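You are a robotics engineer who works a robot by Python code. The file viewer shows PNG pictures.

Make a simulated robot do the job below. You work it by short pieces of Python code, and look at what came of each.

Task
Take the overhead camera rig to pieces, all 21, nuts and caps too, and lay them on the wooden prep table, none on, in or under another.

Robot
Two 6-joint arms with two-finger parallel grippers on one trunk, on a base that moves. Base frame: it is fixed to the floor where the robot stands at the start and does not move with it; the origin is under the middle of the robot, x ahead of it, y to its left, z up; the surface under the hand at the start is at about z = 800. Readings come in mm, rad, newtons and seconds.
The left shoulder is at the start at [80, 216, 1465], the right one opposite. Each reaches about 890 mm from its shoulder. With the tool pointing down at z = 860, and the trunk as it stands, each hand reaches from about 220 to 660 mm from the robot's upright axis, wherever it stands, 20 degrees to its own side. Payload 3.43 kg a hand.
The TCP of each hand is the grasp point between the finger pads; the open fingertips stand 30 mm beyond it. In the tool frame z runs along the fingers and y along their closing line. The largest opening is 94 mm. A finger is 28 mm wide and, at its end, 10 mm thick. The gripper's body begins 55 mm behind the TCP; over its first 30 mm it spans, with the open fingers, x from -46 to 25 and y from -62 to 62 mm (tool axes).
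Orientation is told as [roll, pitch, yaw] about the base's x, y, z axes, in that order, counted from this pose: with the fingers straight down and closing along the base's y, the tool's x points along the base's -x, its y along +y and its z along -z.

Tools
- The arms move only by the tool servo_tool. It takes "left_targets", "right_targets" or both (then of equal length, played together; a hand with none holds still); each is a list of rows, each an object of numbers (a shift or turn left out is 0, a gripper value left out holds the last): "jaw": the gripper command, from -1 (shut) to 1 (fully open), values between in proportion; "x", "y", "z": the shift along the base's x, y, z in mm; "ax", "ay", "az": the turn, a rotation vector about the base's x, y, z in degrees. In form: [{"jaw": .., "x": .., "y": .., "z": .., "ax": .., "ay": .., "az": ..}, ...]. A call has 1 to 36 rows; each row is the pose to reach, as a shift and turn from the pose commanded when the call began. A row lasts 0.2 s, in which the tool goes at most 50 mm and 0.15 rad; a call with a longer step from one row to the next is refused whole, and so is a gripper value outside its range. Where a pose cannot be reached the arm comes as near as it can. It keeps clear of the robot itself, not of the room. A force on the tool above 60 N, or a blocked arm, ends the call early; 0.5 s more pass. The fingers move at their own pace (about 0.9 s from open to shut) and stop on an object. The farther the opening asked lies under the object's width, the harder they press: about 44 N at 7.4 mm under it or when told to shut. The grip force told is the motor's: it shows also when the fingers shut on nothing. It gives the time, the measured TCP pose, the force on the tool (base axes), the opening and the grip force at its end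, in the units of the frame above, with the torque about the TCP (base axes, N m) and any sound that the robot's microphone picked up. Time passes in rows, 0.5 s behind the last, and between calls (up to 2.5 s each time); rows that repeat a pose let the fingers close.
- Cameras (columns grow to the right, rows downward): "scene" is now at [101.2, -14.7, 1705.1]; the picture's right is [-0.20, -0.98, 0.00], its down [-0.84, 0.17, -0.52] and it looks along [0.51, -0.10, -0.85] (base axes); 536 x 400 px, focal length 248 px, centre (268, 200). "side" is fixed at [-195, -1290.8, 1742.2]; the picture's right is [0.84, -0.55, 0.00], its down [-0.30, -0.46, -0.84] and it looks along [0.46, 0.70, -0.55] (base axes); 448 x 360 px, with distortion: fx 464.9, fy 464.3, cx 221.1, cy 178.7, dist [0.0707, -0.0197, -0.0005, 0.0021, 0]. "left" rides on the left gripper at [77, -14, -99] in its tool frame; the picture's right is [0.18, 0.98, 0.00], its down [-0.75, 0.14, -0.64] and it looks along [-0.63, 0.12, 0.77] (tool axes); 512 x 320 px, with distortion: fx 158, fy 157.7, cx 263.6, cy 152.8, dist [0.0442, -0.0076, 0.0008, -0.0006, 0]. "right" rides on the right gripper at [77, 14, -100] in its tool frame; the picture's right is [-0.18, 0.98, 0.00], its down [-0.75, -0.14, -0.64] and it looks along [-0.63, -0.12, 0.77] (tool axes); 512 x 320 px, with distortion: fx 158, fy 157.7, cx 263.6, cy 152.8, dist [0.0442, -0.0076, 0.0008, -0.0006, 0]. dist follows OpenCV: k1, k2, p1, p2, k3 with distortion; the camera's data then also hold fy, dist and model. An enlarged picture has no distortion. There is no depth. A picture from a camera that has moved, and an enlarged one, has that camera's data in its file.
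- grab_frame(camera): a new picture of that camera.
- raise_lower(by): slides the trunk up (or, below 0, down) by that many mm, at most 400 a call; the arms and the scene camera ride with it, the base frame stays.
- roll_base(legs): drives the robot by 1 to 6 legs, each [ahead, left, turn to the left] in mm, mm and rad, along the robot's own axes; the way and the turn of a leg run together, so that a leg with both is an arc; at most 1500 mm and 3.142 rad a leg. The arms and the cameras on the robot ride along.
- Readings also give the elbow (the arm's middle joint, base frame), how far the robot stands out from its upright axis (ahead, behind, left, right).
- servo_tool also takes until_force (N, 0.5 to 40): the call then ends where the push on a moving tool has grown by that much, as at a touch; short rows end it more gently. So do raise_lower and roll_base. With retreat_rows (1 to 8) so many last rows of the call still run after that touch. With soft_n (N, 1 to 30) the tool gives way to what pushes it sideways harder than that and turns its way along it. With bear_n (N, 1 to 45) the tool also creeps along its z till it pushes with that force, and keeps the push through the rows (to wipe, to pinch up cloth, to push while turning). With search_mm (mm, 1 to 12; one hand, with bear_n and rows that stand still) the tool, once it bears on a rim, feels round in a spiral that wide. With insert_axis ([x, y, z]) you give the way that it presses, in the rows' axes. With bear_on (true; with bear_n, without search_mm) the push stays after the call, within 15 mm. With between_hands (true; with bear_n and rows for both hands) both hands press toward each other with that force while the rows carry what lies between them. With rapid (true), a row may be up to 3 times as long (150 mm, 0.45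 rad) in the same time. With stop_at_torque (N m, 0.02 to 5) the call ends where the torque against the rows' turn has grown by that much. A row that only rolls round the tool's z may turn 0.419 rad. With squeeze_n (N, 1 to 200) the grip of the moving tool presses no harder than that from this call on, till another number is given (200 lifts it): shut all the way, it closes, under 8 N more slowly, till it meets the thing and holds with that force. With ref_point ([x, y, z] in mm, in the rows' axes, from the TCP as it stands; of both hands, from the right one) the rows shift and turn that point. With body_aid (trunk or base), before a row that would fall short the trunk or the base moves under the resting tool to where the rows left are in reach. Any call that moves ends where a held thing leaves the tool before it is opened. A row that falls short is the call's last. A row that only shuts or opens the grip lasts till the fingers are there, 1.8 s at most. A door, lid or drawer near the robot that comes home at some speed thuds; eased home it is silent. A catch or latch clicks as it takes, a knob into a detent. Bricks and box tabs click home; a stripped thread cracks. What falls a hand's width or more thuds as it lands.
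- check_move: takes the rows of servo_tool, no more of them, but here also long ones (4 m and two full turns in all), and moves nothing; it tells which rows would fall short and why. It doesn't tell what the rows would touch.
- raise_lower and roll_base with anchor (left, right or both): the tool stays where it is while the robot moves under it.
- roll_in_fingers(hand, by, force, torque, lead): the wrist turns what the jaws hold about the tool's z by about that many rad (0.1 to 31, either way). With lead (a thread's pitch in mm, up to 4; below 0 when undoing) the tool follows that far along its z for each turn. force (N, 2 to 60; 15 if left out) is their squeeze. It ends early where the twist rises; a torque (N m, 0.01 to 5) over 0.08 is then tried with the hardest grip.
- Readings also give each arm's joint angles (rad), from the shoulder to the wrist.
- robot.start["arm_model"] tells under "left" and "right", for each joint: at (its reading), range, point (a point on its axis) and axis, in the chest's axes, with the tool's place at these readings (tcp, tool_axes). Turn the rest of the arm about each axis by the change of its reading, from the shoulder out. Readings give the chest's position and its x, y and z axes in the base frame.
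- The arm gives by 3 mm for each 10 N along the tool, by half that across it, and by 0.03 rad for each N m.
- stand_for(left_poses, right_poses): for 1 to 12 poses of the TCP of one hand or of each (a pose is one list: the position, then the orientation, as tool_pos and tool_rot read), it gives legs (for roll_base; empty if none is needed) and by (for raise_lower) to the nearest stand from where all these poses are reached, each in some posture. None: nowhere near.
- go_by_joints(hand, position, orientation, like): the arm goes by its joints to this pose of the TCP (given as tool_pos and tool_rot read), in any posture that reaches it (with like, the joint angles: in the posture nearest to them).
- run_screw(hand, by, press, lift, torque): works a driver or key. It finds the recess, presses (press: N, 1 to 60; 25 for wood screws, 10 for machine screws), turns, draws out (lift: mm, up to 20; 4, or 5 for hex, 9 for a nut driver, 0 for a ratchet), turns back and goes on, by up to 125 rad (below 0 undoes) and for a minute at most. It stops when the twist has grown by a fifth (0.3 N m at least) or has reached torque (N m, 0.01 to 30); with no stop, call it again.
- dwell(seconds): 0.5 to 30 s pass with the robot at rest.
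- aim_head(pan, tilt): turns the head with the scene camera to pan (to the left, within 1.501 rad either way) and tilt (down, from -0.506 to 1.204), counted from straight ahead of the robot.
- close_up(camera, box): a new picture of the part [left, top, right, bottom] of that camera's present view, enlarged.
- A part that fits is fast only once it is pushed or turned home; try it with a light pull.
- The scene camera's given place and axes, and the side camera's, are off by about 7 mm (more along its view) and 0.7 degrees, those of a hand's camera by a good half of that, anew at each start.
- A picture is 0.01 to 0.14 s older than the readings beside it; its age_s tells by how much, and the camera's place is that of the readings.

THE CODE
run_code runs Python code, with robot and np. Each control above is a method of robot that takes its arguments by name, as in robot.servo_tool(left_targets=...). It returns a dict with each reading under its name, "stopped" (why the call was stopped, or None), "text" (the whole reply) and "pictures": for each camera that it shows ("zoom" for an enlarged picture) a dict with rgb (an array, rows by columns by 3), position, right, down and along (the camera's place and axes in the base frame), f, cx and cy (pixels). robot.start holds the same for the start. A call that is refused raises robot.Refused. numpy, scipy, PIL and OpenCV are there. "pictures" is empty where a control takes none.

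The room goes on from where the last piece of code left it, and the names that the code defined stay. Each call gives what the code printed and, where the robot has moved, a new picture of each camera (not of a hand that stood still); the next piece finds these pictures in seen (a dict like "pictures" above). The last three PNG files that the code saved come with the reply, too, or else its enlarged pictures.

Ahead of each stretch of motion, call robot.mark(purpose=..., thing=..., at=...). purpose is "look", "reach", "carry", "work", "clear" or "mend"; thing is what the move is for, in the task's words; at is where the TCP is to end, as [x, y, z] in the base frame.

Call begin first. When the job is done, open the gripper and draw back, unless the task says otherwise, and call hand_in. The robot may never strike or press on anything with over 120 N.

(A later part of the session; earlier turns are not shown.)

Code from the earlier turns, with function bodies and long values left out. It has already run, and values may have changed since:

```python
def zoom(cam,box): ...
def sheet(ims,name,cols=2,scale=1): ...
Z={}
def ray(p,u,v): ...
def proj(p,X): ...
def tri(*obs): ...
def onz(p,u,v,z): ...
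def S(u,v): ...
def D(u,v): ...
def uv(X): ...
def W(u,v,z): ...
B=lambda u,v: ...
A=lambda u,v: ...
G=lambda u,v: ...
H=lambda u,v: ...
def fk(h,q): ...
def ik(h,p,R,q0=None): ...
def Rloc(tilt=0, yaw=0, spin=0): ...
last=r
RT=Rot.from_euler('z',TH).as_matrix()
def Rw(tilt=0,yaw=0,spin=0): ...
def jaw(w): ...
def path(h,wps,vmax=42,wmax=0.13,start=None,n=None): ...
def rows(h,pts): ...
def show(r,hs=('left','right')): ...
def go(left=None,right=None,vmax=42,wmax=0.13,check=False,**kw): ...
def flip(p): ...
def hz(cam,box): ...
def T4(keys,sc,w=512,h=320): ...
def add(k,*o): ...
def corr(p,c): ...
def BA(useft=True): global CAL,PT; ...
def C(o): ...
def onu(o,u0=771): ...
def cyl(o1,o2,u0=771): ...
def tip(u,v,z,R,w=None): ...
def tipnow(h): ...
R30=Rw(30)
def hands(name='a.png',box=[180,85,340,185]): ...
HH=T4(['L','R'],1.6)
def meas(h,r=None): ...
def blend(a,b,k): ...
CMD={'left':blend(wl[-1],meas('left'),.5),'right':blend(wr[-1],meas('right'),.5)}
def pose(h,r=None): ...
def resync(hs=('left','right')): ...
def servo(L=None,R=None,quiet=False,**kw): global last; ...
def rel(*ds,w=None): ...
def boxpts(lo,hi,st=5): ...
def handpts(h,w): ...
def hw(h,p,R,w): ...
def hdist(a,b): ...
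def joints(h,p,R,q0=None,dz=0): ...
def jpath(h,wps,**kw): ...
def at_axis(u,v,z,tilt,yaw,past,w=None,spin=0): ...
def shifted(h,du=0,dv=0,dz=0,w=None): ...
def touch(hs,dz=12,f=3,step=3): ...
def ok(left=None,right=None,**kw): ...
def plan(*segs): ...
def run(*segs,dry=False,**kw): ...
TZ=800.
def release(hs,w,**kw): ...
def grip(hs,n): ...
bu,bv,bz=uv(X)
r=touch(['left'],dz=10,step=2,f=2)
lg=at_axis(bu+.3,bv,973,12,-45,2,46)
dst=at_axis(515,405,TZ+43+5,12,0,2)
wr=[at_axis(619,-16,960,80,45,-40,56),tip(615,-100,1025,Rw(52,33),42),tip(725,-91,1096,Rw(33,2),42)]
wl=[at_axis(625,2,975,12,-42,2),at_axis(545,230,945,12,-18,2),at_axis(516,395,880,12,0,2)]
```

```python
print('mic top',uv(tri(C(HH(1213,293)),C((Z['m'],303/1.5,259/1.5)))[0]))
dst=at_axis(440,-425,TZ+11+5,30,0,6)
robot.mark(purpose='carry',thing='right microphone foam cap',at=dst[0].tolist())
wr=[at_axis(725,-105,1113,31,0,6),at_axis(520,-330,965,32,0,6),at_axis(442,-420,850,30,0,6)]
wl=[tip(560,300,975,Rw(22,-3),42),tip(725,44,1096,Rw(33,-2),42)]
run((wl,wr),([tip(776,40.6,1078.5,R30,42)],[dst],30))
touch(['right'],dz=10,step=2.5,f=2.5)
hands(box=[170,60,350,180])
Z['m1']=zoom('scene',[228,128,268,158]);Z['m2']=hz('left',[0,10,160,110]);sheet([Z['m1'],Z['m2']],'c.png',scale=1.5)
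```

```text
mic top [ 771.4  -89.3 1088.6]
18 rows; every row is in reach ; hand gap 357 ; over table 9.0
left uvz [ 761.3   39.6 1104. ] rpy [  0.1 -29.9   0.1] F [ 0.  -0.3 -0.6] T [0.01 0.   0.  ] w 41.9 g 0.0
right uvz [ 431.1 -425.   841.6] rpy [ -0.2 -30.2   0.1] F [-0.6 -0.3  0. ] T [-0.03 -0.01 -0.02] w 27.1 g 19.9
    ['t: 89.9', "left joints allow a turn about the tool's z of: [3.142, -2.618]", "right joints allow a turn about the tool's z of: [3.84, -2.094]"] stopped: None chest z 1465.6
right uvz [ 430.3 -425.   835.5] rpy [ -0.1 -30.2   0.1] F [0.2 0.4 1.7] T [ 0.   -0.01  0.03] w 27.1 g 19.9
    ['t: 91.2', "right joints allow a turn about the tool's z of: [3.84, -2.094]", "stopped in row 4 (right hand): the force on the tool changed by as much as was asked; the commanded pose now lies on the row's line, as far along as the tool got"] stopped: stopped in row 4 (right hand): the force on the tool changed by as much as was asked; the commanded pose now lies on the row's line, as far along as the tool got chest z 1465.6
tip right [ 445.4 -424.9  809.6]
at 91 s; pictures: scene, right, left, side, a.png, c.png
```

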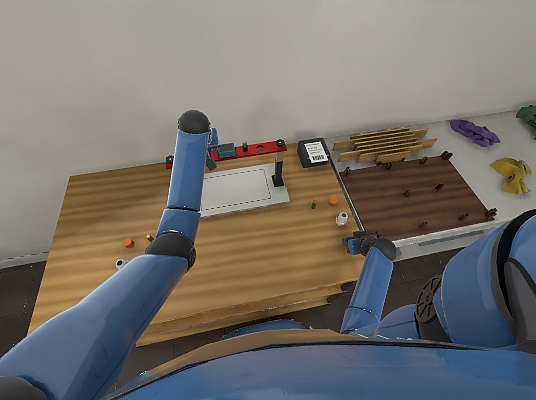

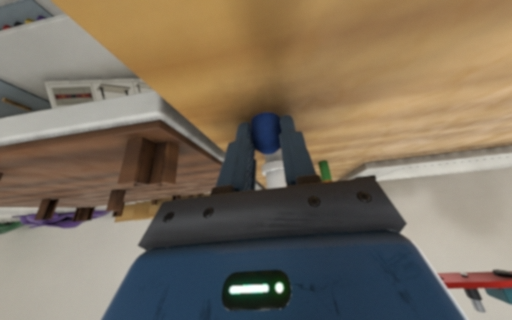

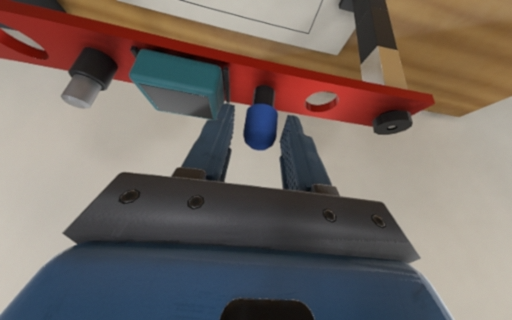

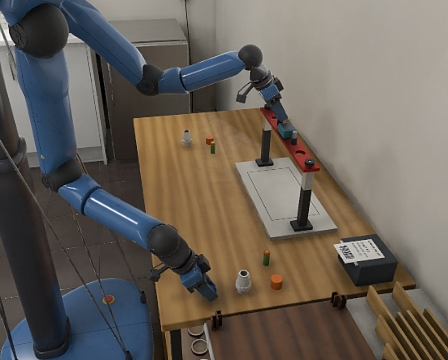

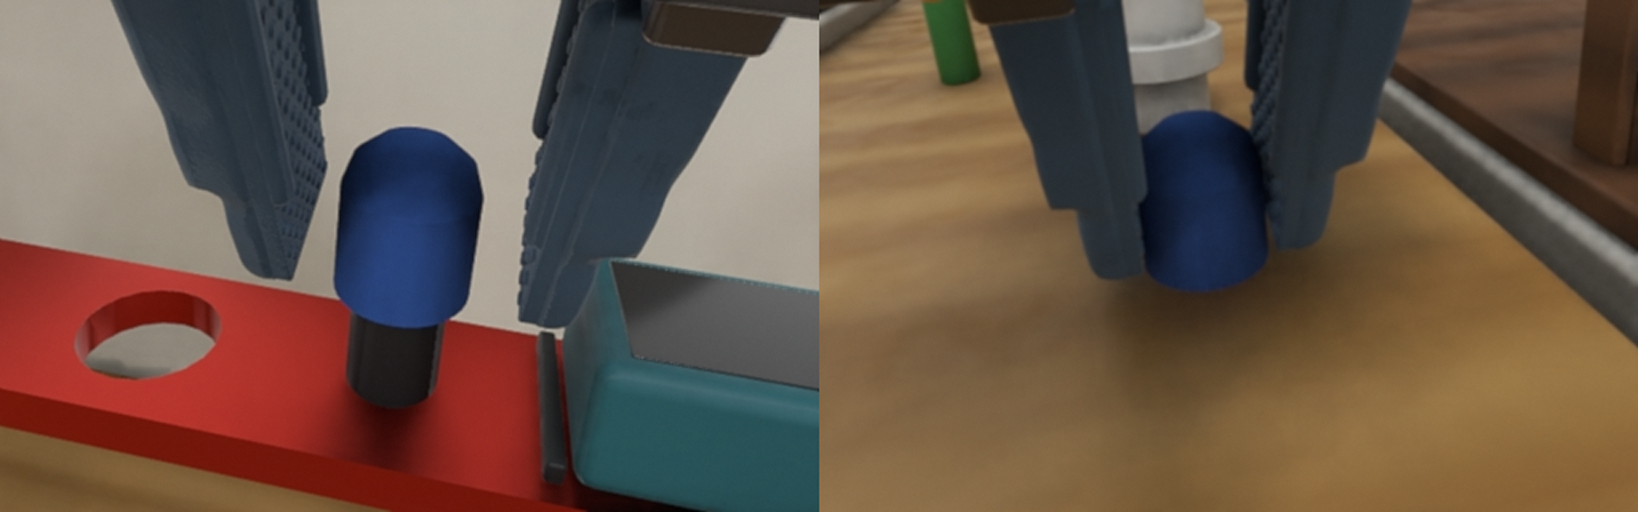

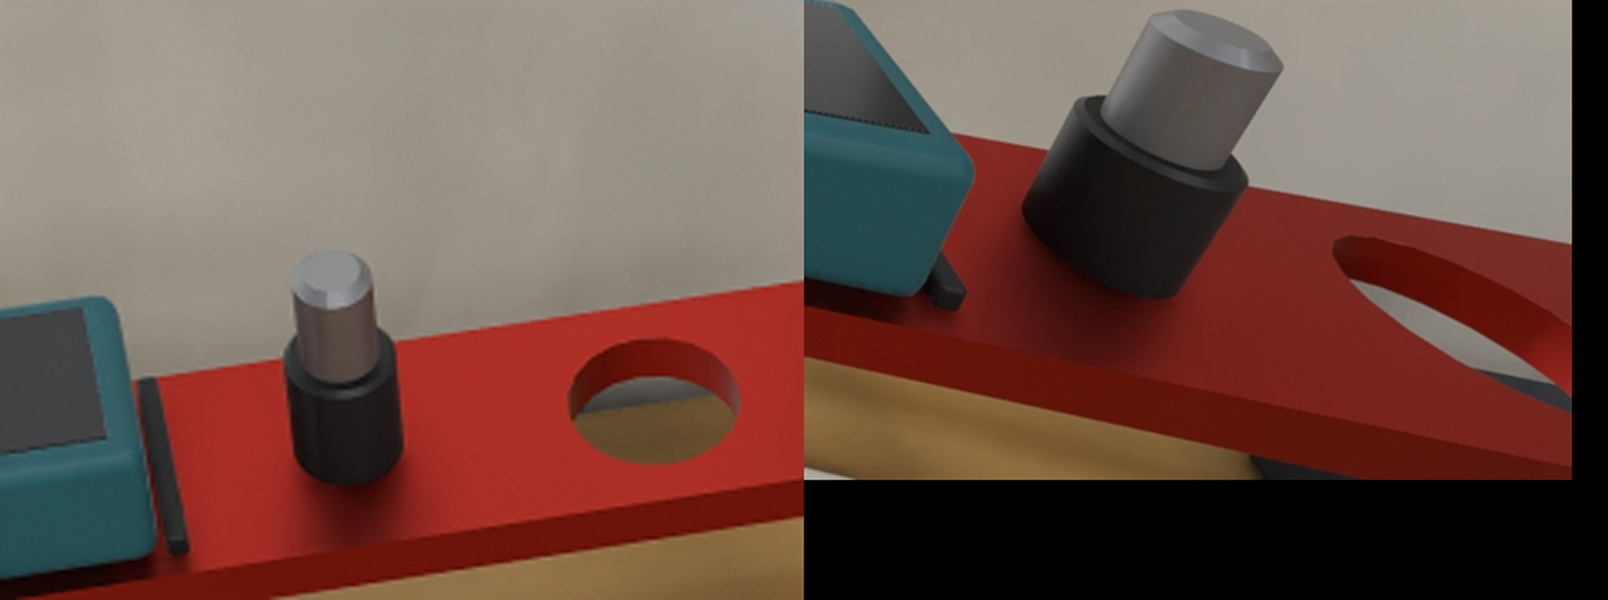

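```python
robot.mark(purpose='work',thing='left microphone foam cap',at=(CMD['left'][0]+[0,0,32]).tolist())
servo([{'jaw':-1}],[{'jaw':jaw(40)}],squeeze_n=22)
assert 24<last['left_gripper_width']<30
run(([shifted('left',dz=31)],[shifted('right',du=-8,dz=42,w=40)],12))
hands('b.png',box=[170,60,350,180])
dst=at_axis(425,405,TZ+11+5,30,0,6)
wl=[at_axis(725,55,1113,31,0,6),at_axis(510,290,965,32,0,6),at_axis(427,400,850,30,0,6)]
wr=[at_axis(500,-330,950,42,8,0,34),at_axis(771,-90,1068,78,30,-45,34)]
mg=at_axis(771,-90,1061.5,80,30,7,34)
o=run((wl,wr),([dst],[mg],25),dry=True)
q=None
for p,R,w in o['right']:
    q,er=joints('right',p,R,q);print(uv(p),q.round(2),round(er))
```

```text
left uvz [ 761.6   40.8 1103.9] rpy [  0.1 -29.9   0. ] F [-0.7  0.4  0.8] T [-0.02 -0.01  0.02] w 27.0 g 19.4
right uvz [ 430.5 -425.   835.2] rpy [ -0.2 -30.2   0.1] F [-0.4  0.4 -0.7] T [ 0.03 -0.01 -0.03] w 40.2 g 0.0
    ['t: 92.5', "left joints allow a turn about the tool's z of: [3.142, -2.618]", "right joints allow a turn about the tool's z of: [3.84, -2.094]"] stopped: None chest z 1465.6
5 rows; every row is in reach ; hand gap 454 ; over table 8.6
left uvz [ 762.    40.7 1134.9] rpy [  0.1 -29.9   0. ] F [0.7 0.7 0.3] T [-0.03  0.01 -0.03] w 27.0 g 18.8
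right uvz [ 423.  -424.2  878.1] rpy [  0.  -30.    0.1] F [0.5 0.2 0.5] T [-0.04 -0.03 -0.01] w 40.2 g 0.0
    ['t: 93.8', "left joints allow a turn about the tool's z of: [3.142, -2.618]", "right joints allow a turn about the tool's z of: [3.84, -2.094]"] stopped: None chest z 1465.6
19 rows; every row is in reach ; hand gap 361 ; over table 9.0
[ 428.7 -412.4  892.3] [ 0.73 -0.24  0.    1.81  0.4  -1.17 -0.83] 0
[ 440.1 -391.9  916.2] [ 0.67 -0.27  0.    1.89  0.41 -1.18 -0.79] 0
[ 453.  -370.9  938.9] [ 0.6  -0.28  0.    1.96  0.42 -1.18 -0.75] 0
[ 467.9 -349.1  959.5] [ 0.53 -0.29  0.    2.01  0.43 -1.17 -0.71] 0
[ 485.2 -326.3  976.9] [ 0.46 -0.29  0.    2.04  0.44 -1.13 -0.67] 0
[ 504.1 -303.5  992.6] [ 0.38 -0.28  0.    2.05  0.45 -1.09 -0.64] 0
[ 524.3 -281.1 1007.4] [ 0.31 -0.26  0.    2.05  0.47 -1.05 -0.61] 0
[ 545.5 -259.3 1021.2] [ 0.24 -0.22  0.    2.03  0.48 -1.   -0.6 ] 0
[ 568.  -237.7 1033.8] [ 0.18 -0.18  0.    2.01  0.51 -0.95 -0.59] 0
[ 591.4 -216.6 1045. ] [ 0.13 -0.14  0.    1.96  0.54 -0.89 -0.6 ] 0
[ 615.9 -195.8 1054.6] [ 0.09 -0.08  0.    1.9   0.59 -0.83 -0.64] 0
[ 641.3 -175.4 1062.5] [ 0.05 -0.02  0.    1.82  0.66 -0.77 -0.69] 0
[ 667.5 -155.4 1068.7] [ 0.02  0.04  0.    1.73  0.76 -0.7  -0.79] 0
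[ 694.3 -135.8 1073. ] [-0.01  0.12  0.    1.61  0.9  -0.63 -0.92] 0
[ 706.6 -127.2 1074.2] [-0.02  0.15  0.    1.55  0.98 -0.6  -1.  ] 0
[ 715.4 -122.1 1072.8] [-0.04  0.18  0.    1.51  1.   -0.58 -1.02] 0
[ 730.1 -113.6 1070.3] [-0.05  0.22  0.    1.44  1.04 -0.54 -1.07] 0
[ 744.9 -105.1 1067.8] [-0.07  0.26  0.    1.36  1.1  -0.51 -1.13] 0
[ 751.5 -101.3 1066.7] [-0.08  0.28  0.    1.32  1.12 -0.49 -1.16] 0
at 94 s; pictures: scene, right, left, side, b.png
```

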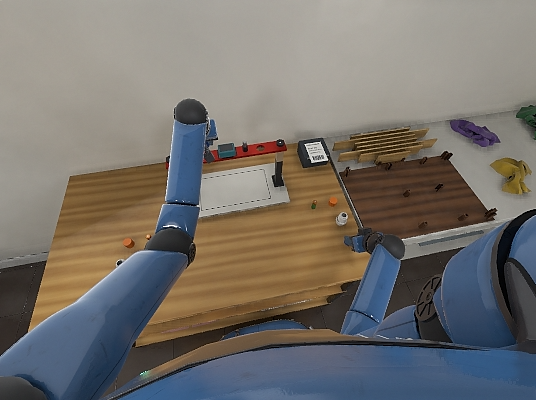

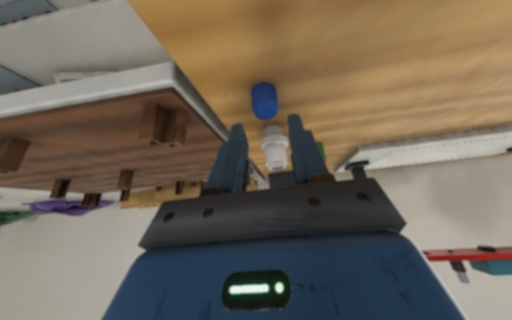

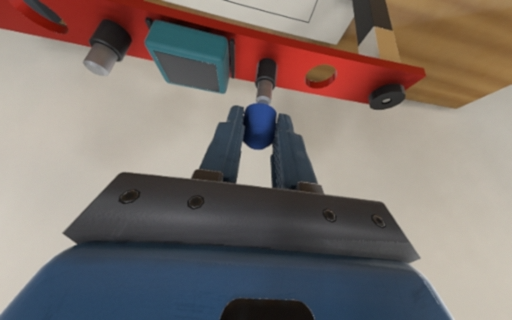

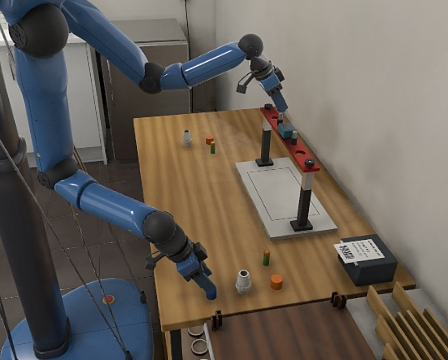

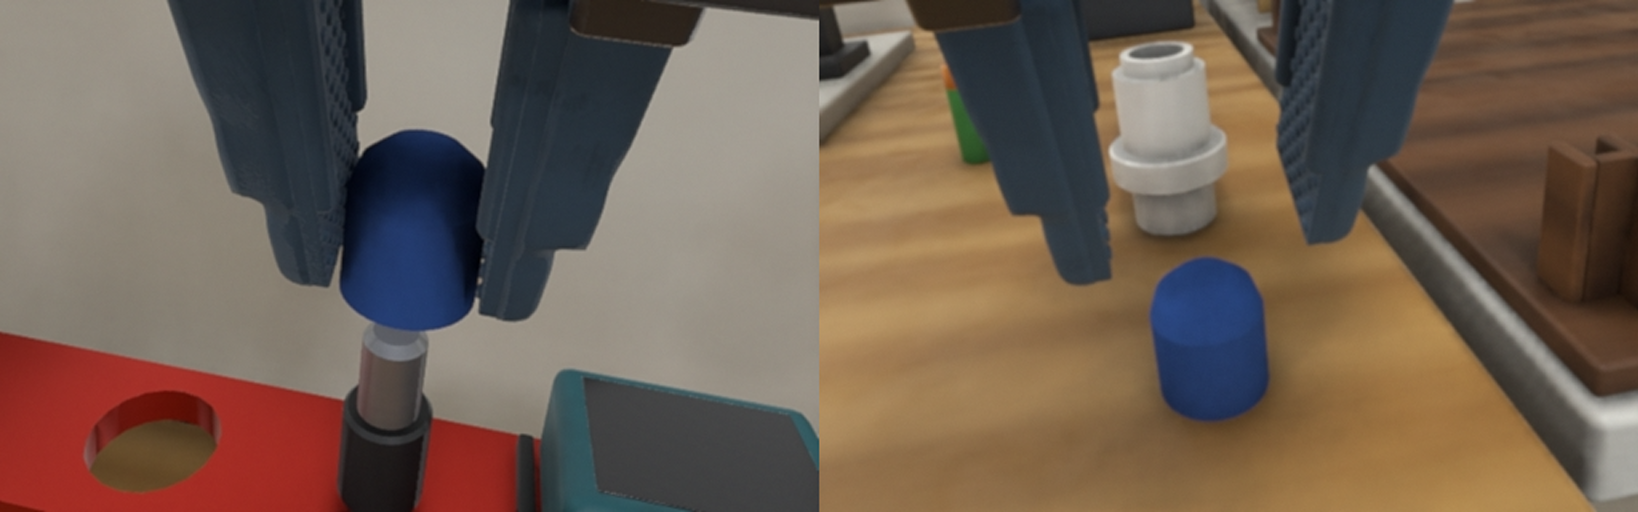

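```python
def bx(u,v,ru,rv,z0,z1): return (np.array([u-ru,v-rv,z0]),np.array([u+ru,v+rv,z1]))
OB={'board':bx(771,-25,110,225,800,820),'footL':bx(771,169.5,30,22,800,831),'footR':bx(771,-218.6,30,22,800,831),'postL':bx(771,169.5,12,12,800,1034),'postR':bx(771,-218.6,12,12,800,1034),
'beam':bx(770.5,-25,24,214,1034,1044.5),'nutL':bx(771,169.5,14,14,1044,1059),'nutR':bx(771,-218.6,14,14,1044,1059),'cam':bx(771,-25,21,29,1044,1072),'rails':bx(771,-25,21,34,1044,1050),
'printer':bx(880,-415,85,65,800,878),'capR':bx(620,-425,16,16,800,828),'batR':bx(620,-340,9,9,800,850),'lampR':bx(530,-425,21,21,800,866),'foamR':bx(440,-425,14,14,800,833),
'capL':bx(605,405,16,16,800,828),'batL':bx(605,320,9,9,800,850),'lampL':bx(515,405,21,21,800,866),'tray':bx(650,-800,350,285,700,850),'wall':bx(1090,0,100,2000,0,3000)}
def clear(out,used):
    res={}
    for h in used:
        w=last[h+'_gripper_width'];prev=pose(h)
        for p,R,ww in out[h]:
            if ww is not None:w=ww
            for pp,RR in (blend(prev,(p,R),.5),(p,R)):
                X=hw(h,pp,RR,w)@RT
                for k,(lo,hi) in OB.items():
                    d=np.linalg.norm(np.maximum(0,np.maximum(lo-X,X-hi)),axis=1).min()
                    if d<25: res[h[0]+':'+k]=min(res.get(h[0]+':'+k,99),round(float(d),1))
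            prev=(p,R)
    return res
_run=run
def run(*segs,dry=False,allow=(),**kw):
    out,used=plan(*segs);c=clear(out,used);print('near:',c)
    if not dry: assert all(d>1 or k[2:] in allow for k,d in c.items())
    return _run(*segs,dry=dry,**kw)
robot.mark(purpose='carry',thing='left microphone foam cap',at=dst[0].tolist())
run((wl,wr),([dst],[mg],25))
touch(['left'],dz=10,step=2.5,f=2.5)
hands(box=[170,60,350,180])
Z['m']=zoom('side',[268,112,328,160]);Z['m1']=zoom('scene',[224,130,274,167]);sheet([Z['m1'],Z['m']],'c.png',scale=1.5)
```

```text
near: {'r:foamR': 19.0, 'r:beam': 3.2, 'r:cam': 8.2, 'r:rails': 5.2}
19 rows; every row is in reach ; hand gap 361 ; over table 9.0
left uvz [415.  403.7 840.9] rpy [ -0.1 -30.3  -0.2] F [ 0.2 -0.  -0.5] T [-0.   -0.04  0.02] w 27.0 g 19.2
right uvz [ 751.9 -102.5 1066. ] rpy [  1.1 -79.8  28.9] F [-0.2  0.7 -0.5] T [0.01 0.   0.02] w 35.1 g 0.1
    ['t: 98.2', "left joints allow a turn about the tool's z of: [1.92, -3.84]", "right joints allow a turn about the tool's z of: [4.189, -1.745]"] stopped: None chest z 1465.6
left uvz [416.  404.1 835.4] rpy [ -0.1 -30.3  -0.1] F [-0.6 -0.3  0.8] T [-0.04 -0.01  0.02] w 27.0 g 19.1
    ['t: 99.5', "left joints allow a turn about the tool's z of: [1.92, -3.84]", "stopped in row 4 (left hand): the force on the tool changed by as much as was asked; the commanded pose now lies on the row's line, as far along as the tool got"] stopped: stopped in row 4 (left hand): the force on the tool changed by as much as was asked; the commanded pose now lies on the row's line, as far along as the tool got chest z 1465.6
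tip left [431.2 404.  809.5]
at 100 s; pictures: scene, right, left, side, a.png, c.png
```

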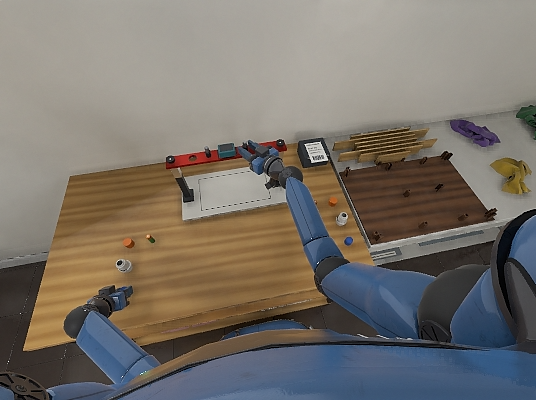

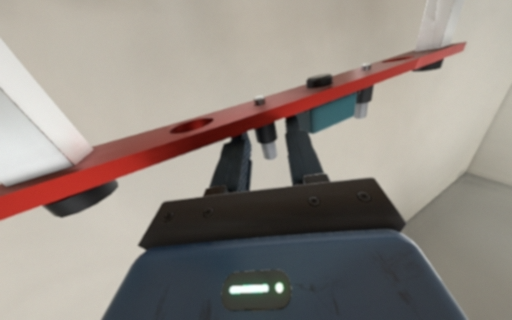

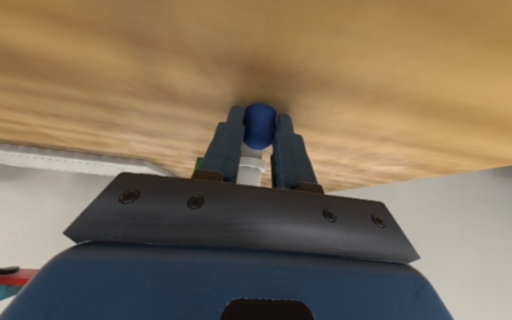

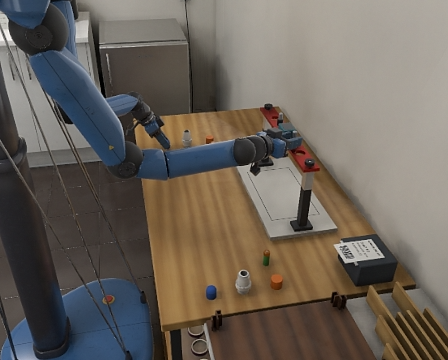

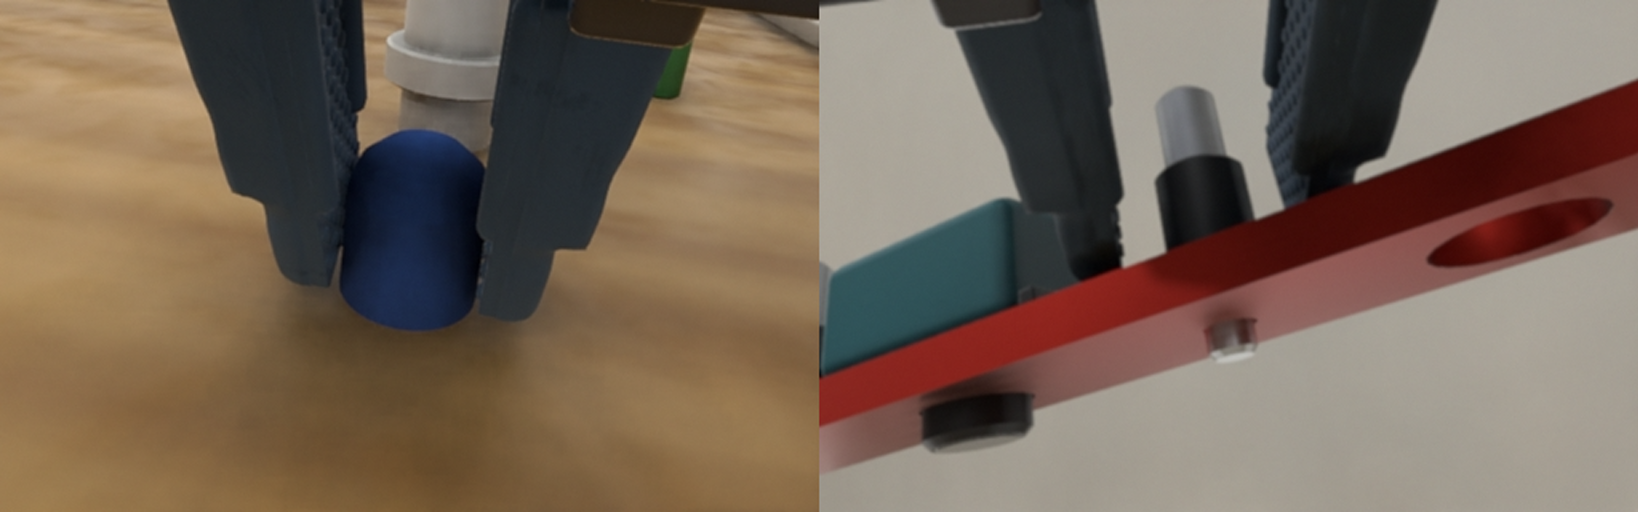

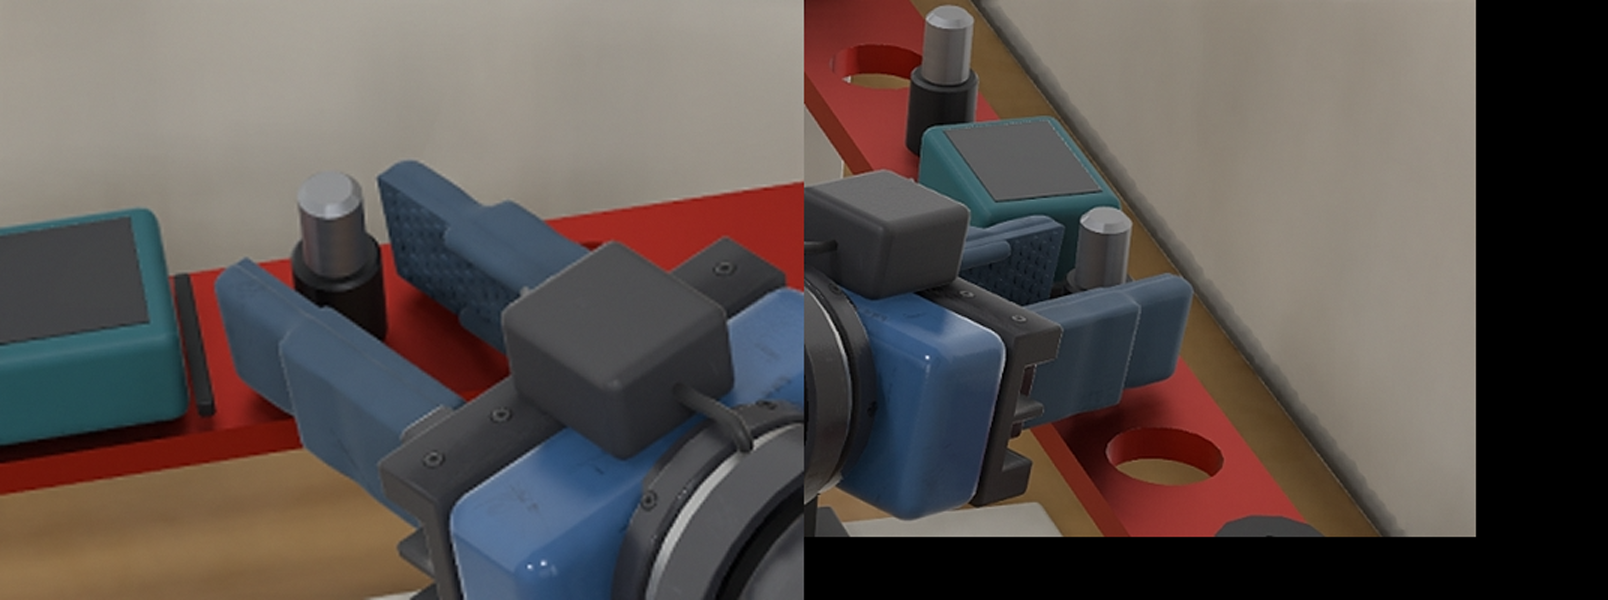

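```python
robot.mark(purpose='work',thing='right microphone',at=(CMD['right'][0]+[0,0,28]).tolist())
servo([{'jaw':jaw(40)}],[{'jaw':-1}],squeeze_n=22)
assert 17<last['right_gripper_width']<22
run(([shifted('left',du=-8,dz=42,w=40)],[shifted('right',dz=28)],12))
OB['foamL']=bx(425,405,14,14,800,833)
hands('b.png',box=[170,60,350,180])
assert np.linalg.norm(last['right_wrist_force'])<3 and last['right_gripper_width']>17
dst=tip(440,-340,TZ+3+6,Rw(-10))
robot.mark(purpose='carry',thing='right microphone',at=dst[0].tolist())
wr=[tip(715,-125,1080,Rw(72,27)),tip(530,-280,935,Rw(20,9)),tip(443,-338,842,Rw(-8))]
wl=[at_axis(490,300,950,42,-8,0,34),at_axis(771,40.6,1068,78,-30,-45,34)]
mg=at_axis(771,40.6,1061.5,80,-30,7,34)
run((wl,wr),([mg],[dst],25))
touch(['right'],dz=10,step=2,f=2)
hands(box=[170,60,350,180])
```

```text
left uvz [416.2 404.1 835.1] rpy [ -0.1 -30.4  -0.1] F [ 0.4  0.4 -0.4] T [-0.01  0.01 -0.01] w 40.3 g 0.0
right uvz [ 751.8 -102.4 1066.3] rpy [  1.3 -79.9  28.8] F [ 0.6 -1.   0.9] T [-0.02 -0.03  0.02] w 18.7 g 21.6
    ['t: 101.1', "left joints allow a turn about the tool's z of: [1.92, -3.84]", "right joints allow a turn about the tool's z of: [4.189, -1.745]"] stopped: None chest z 1465.6
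near: {'r:beam': 4.9, 'r:cam': 15.5, 'r:rails': 12.5}
5 rows; every row is in reach ; hand gap 506 ; over table 8.5
left uvz [408.2 405.6 878.8] rpy [ -0.  -30.2  -0. ] F [ 0.3  0.5 -0.8] T [-0.01  0.01  0.02] w 40.3 g 0.1
right uvz [ 752.5 -101.5 1095.3] rpy [  1.1 -79.8  28.7] F [-0.2 -0.3  0.2] T [-0.02 -0.03  0.01] w 18.7 g 21.9
    ['t: 102.4', "left joints allow a turn about the tool's z of: [1.92, -3.84]", "right joints allow a turn about the tool's z of: [4.014, -1.92]"] stopped: None chest z 1465.6
near: {'r:cam': 23.5, 'r:lampR': 20.8, 'l:foamL': 19.2, 'l:beam': 3.2, 'l:cam': 8.8, 'l:rails': 5.7}
19 rows; left hand would fall short: row 2, 3, 4, 5, 6, 7, 8, 9, 10, 11, 12, 13, 14, 15, 16 (row 2: the arm would meet the robot's body; short by 30.0 mm and 0.052 rad; another posture of the arm reaches the last pose; with body_aid the robot looks for a place from which the rows are in reach) ; hand gap 345 ; over table 6.6
Traceback (most recent call last):
  File "code41", line 13, in <module>
    run((wl,wr),([mg],[dst],25))
    ~~~^^^^^^^^^^^^^^^^^^^^^^^^^
  File "code40", line 23, in run
    return _run(*segs,dry=dry,**kw)
  File "code25", line 24, in run
    assert 'every row is in reach' in t and min(ds)>=1 and min(mz)>TZ-1
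           ^^^^^^^^^^^^^^^^^^^^^^^^^^^^^^^^^^^^^^^^^^^^^^^^^^^^^^^^^^^^
AssertionError
at 102 s; pictures: scene, right, left, side, b.png
```

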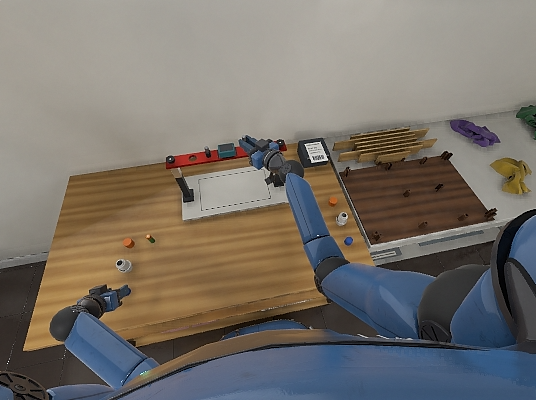

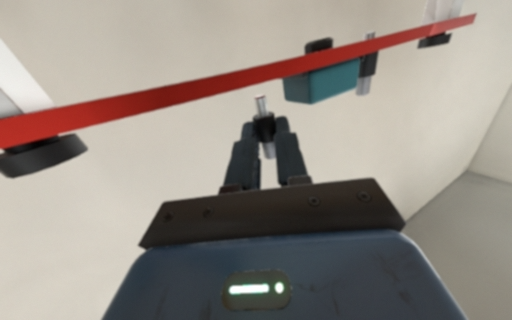

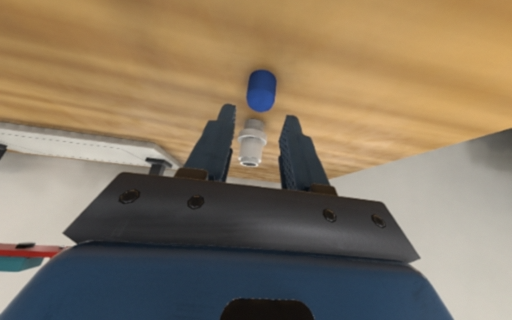

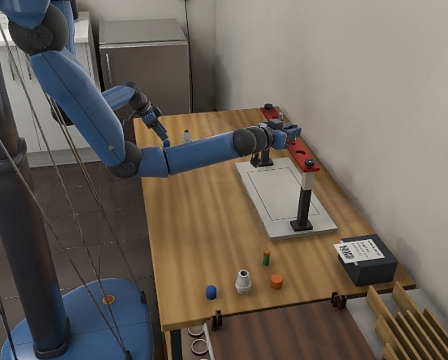

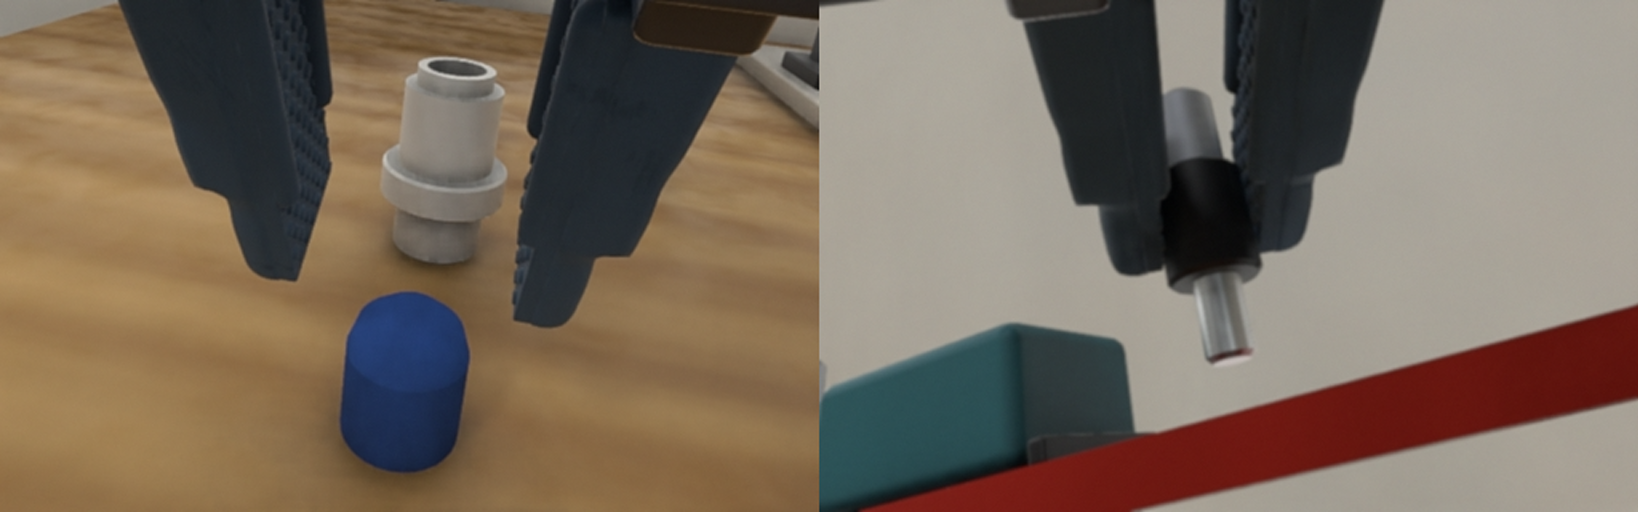

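```python
wl=[at_axis(490,315,930,28,-4,0,34),at_axis(771,40.6,1068,78,-30,-45,34)]
run((wl,wr),([mg],[dst],25))
touch(['right'],dz=10,step=2,f=2)
hands(box=[170,60,350,180])
```

```text
near: {'r:cam': 23.5, 'r:lampR': 20.8, 'l:foamL': 19.0, 'l:beam': 3.2, 'l:cam': 8.8, 'l:rails': 5.7}
19 rows; every row is in reach ; hand gap 336 ; over table 6.6
left uvz [ 750.9   52.4 1067.1] rpy [ -0.9 -79.8 -29. ] F [-0.9 -0.7 -0.7] T [ 0.    0.   -0.03] w 34.9 g 0.1
right uvz [ 443.4 -339.8  839.2] rpy [ 0.1  9.6 -0.1] F [ 0.2 -1.1 -0.3] T [0.01 0.03 0.01] w 18.7 g 21.7
    ['t: 106.7', "left joints allow a turn about the tool's z of: [1.92, -4.014]", "right joints allow a turn about the tool's z of: [3.142, -2.618]"] stopped: None chest z 1465.6
right uvz [ 444.2 -340.3  833.3] rpy [ 0.1  9.6 -0.1] F [0.5 0.3 0.8] T [ 0.01  0.01 -0.01] w 18.7 g 21.2
    ['t: 108.0', "right joints allow a turn about the tool's z of: [3.142, -2.618]", "stopped in row 4 (right hand): the force on the tool changed by as much as was asked; the commanded pose now lies on the row's line, as far along as the tool got"] stopped: stopped in row 4 (right hand): the force on the tool changed by as much as was asked; the commanded pose now lies on the row's line, as far along as the tool got chest z 1465.6
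tip right [ 439.2 -340.3  803.7]
at 108 s; pictures: scene, right, left, side, a.png
```

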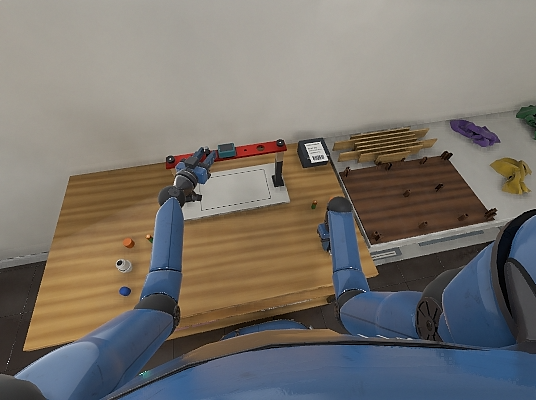

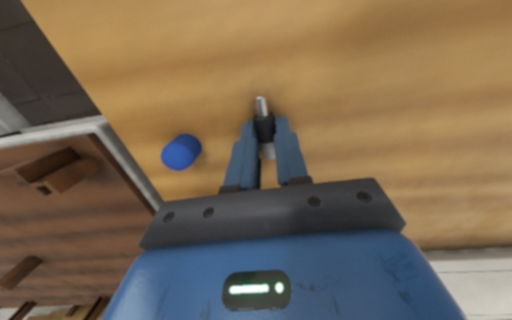

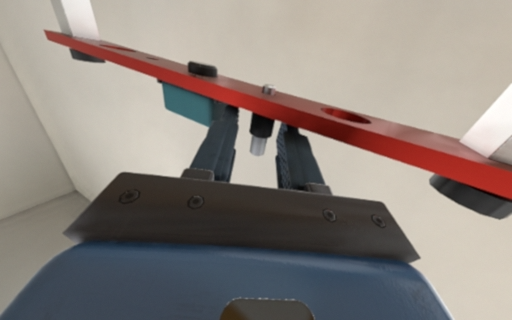

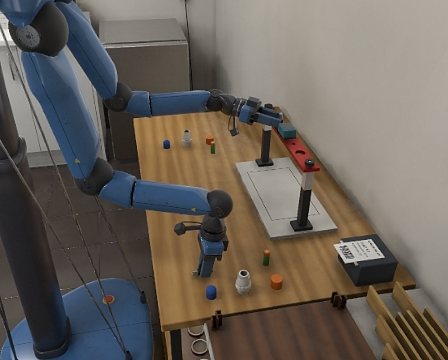

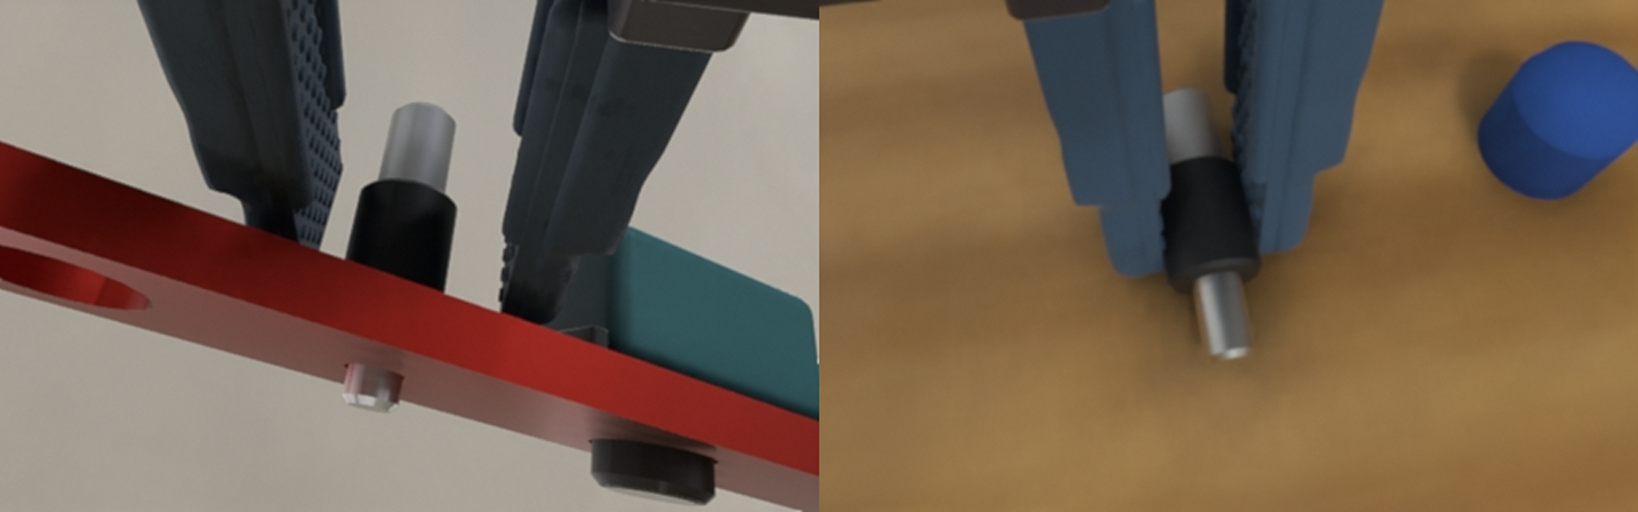

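```python
robot.mark(purpose='work',thing='left microphone',at=(CMD['left'][0]+[0,0,28]).tolist())
servo([{'jaw':-1}],[{'jaw':jaw(27)}],squeeze_n=22)
assert 17<last['left_gripper_width']<22
hands('b.png',box=[170,60,350,180])
run(([shifted('left',dz=28)],[shifted('right',dz=32)],10))
hands(box=[170,60,350,180])
a=hz('left',[130,20,250,95]);b=zoom('scene',[208,136,248,166]);sheet([a,b],'c.png',scale=1.6)
```

```text
left uvz [ 750.5   51.9 1066.2] rpy [ -0.1 -79.8 -29.6] F [0.5 0.1 0.1] T [ 0.03 -0.02  0.02] w 18.9 g 21.0
right uvz [ 444.5 -340.1  833.1] rpy [ 0.3 10.2 -0.1] F [-0.4 -0.   0.2] T [-0.02 -0.03 -0.02] w 26.8 g 0.0
    ['t: 109.5', "left joints allow a turn about the tool's z of: [1.92, -4.014]", "right joints allow a turn about the tool's z of: [3.142, -2.618]"] stopped: None chest z 1465.6
near: {'r:lampR': 18.8, 'l:beam': 5.1, 'l:cam': 15.6, 'l:rails': 12.7}
5 rows; every row is in reach ; hand gap 356 ; over table 6.0
left uvz [ 750.6   51.5 1093.9] rpy [ -0.5 -79.6 -29.2] F [ 0.3  0.9 -0.2] T [-0.02  0.    0.02] w 18.9 g 21.8
right uvz [ 445.  -341.1  866. ] rpy [ 0.3 10.2 -0.1] F [0.8 0.2 0.5] T [-0.    0.01  0.02] w 26.8 g 0.0
    ['t: 110.7', "left joints allow a turn about the tool's z of: [1.92, -3.84]", "right joints allow a turn about the tool's z of: [3.142, -2.618]"] stopped: None chest z 1465.6
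at 111 s; pictures: scene, right, left, side, b.png, a.png, c.png
```

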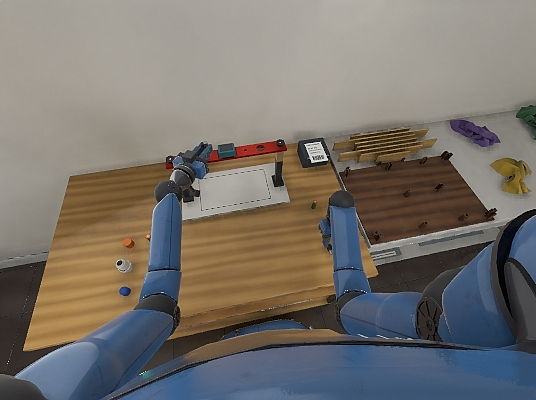

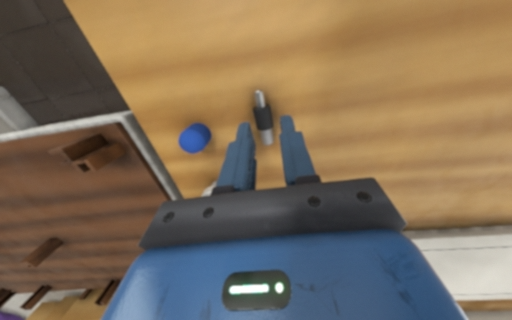

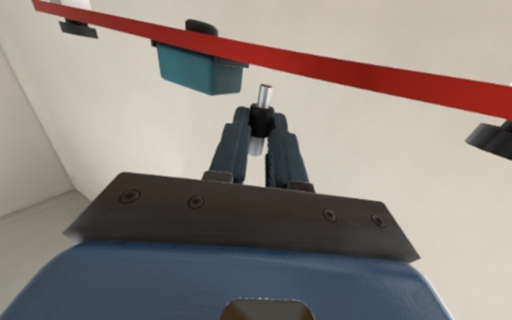

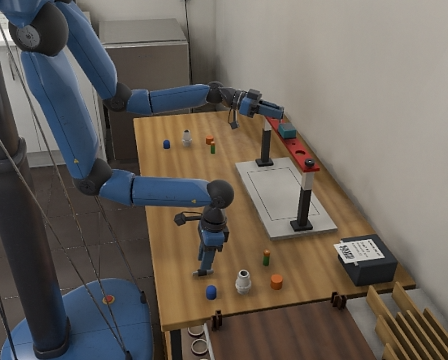

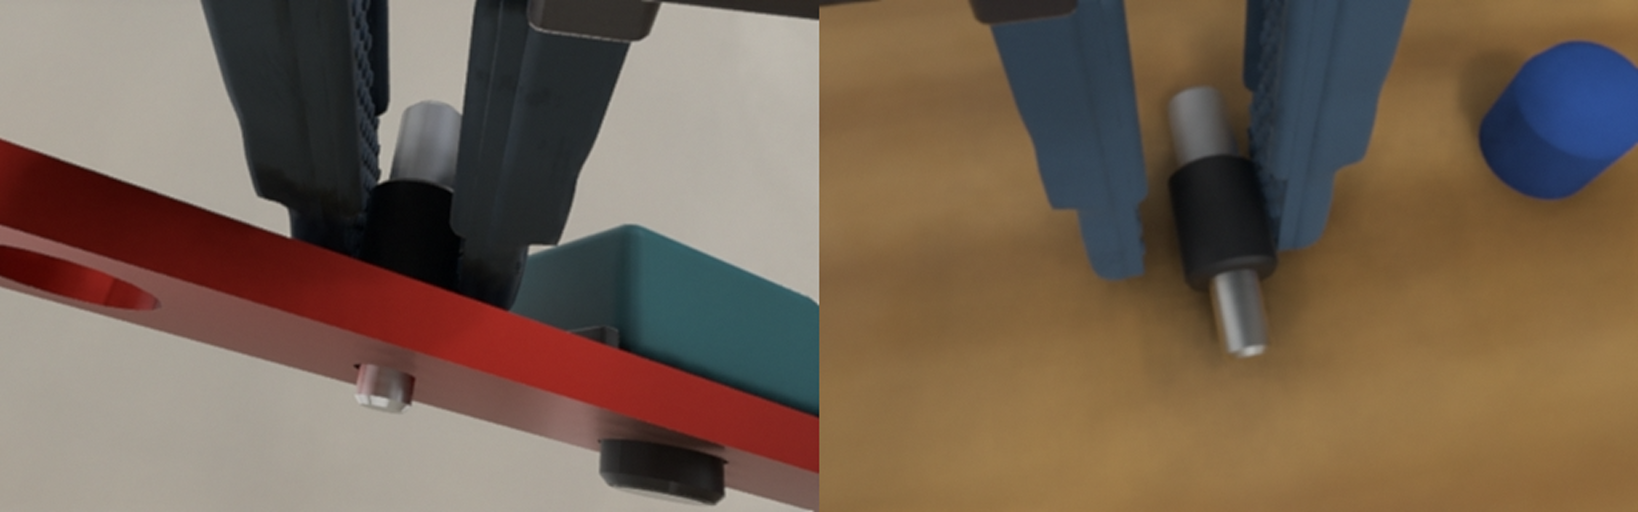

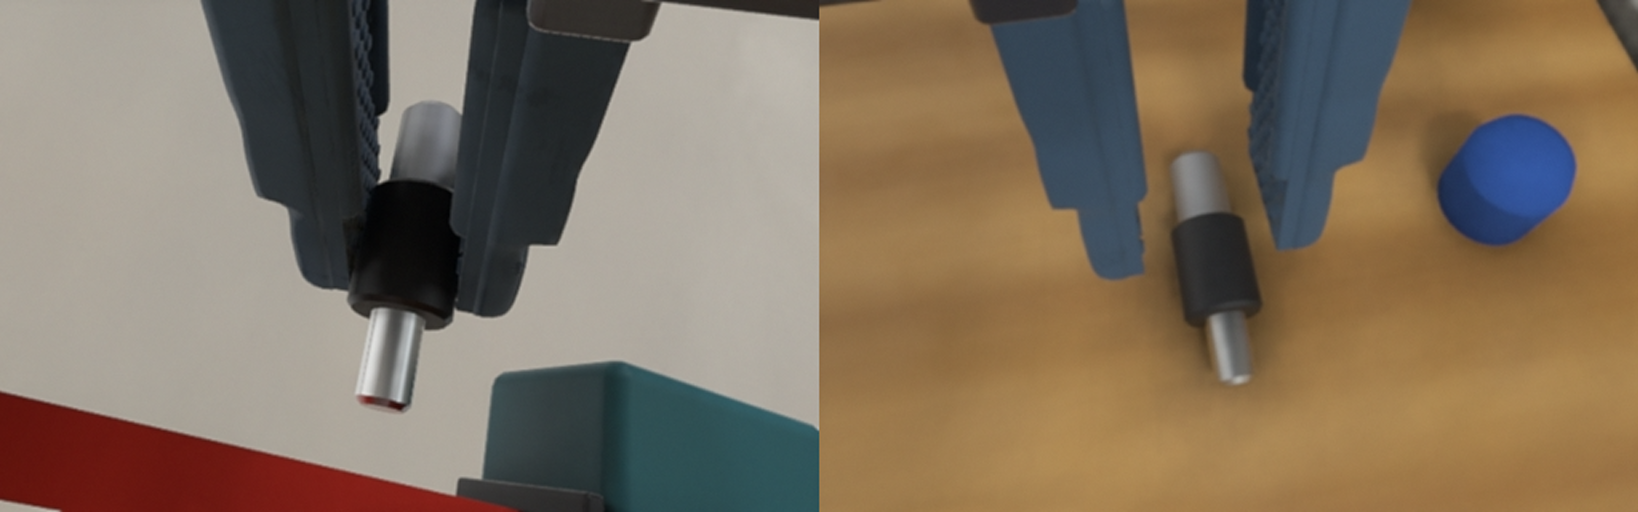

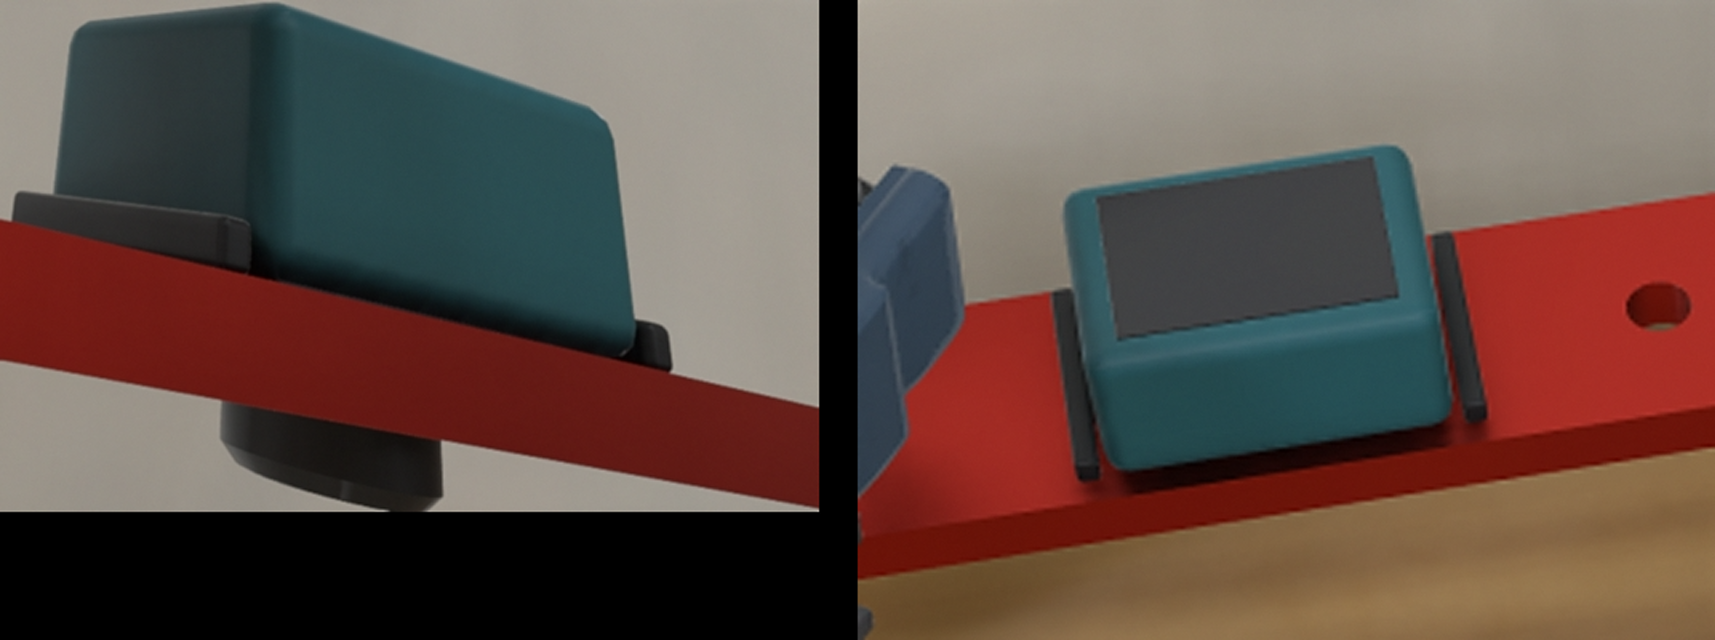

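```python
OB['micR']=bx(437,-343,31,10,800,820)
dst=tip(428,315,TZ+3+6,Rw(-10))
robot.mark(purpose='carry',thing='left microphone',at=dst[0].tolist())
wl=[tip(715,78,1080,Rw(72,-27)),tip(520,250,935,Rw(20,-9)),tip(431,313,842,Rw(-8))]
wr=[tip(480,-300,905,Rw(5),50),tip(600,-160,1010,Rw(42),74),tip(722,-28,1080,Rw(68),74)]
cg=tip(782,-25,1067,Rw(70),74)
run((wl,wr),([dst],[cg],28))
touch(['left'],dz=10,step=2,f=2)
hands(box=[160,60,360,185])
Z['m']=zoom('side',[260,108,320,156]);Z['m1']=zoom('scene',[202,134,256,174]);sheet([Z['m1'],Z['m']],'c.png',scale=1.5)
```

```text
near: {'r:micR': 24.0, 'r:cam': 6.6, 'r:beam': 9.3, 'r:rails': 4.9, 'l:cam': 24.0, 'l:lampL': 20.9}
19 rows; every row is in reach ; hand gap 244 ; over table 6.6
left uvz [434.  314.3 839.9] rpy [ 0.2  9.9 -0.1] F [0.  0.  0.1] T [0.02 0.02 0.  ] w 18.9 g 21.4
right uvz [ 754.2  -24.8 1077.8] rpy [ -0.1 -70.2  -0.2] F [-0.   0.3 -0.4] T [-0.03 -0.02  0.  ] w 73.4 g 0.1
    ['t: 115.1', "left joints allow a turn about the tool's z of: [2.618, -3.316]", "right joints allow a turn about the tool's z of: [2.094, -3.665]"] stopped: None chest z 1465.6
left uvz [434.  313.4 833.3] rpy [ 0.1 10.1 -0.1] F [ 0.3 -0.8  1.4] T [ 0.    0.04 -0.01] w 18.9 g 21.4
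    ['t: 116.5', "left joints allow a turn about the tool's z of: [2.618, -3.316]", "stopped in row 4 (left hand): the force on the tool changed by as much as was asked; the commanded pose now lies on the row's line, as far along as the tool got"] stopped: stopped in row 4 (left hand): the force on the tool changed by as much as was asked; the commanded pose now lies on the row's line, as far along as the tool got chest z 1465.6
tip left [428.7 313.5 803.8]
at 116 s; pictures: scene, right, left, side, a.png, c.png
```

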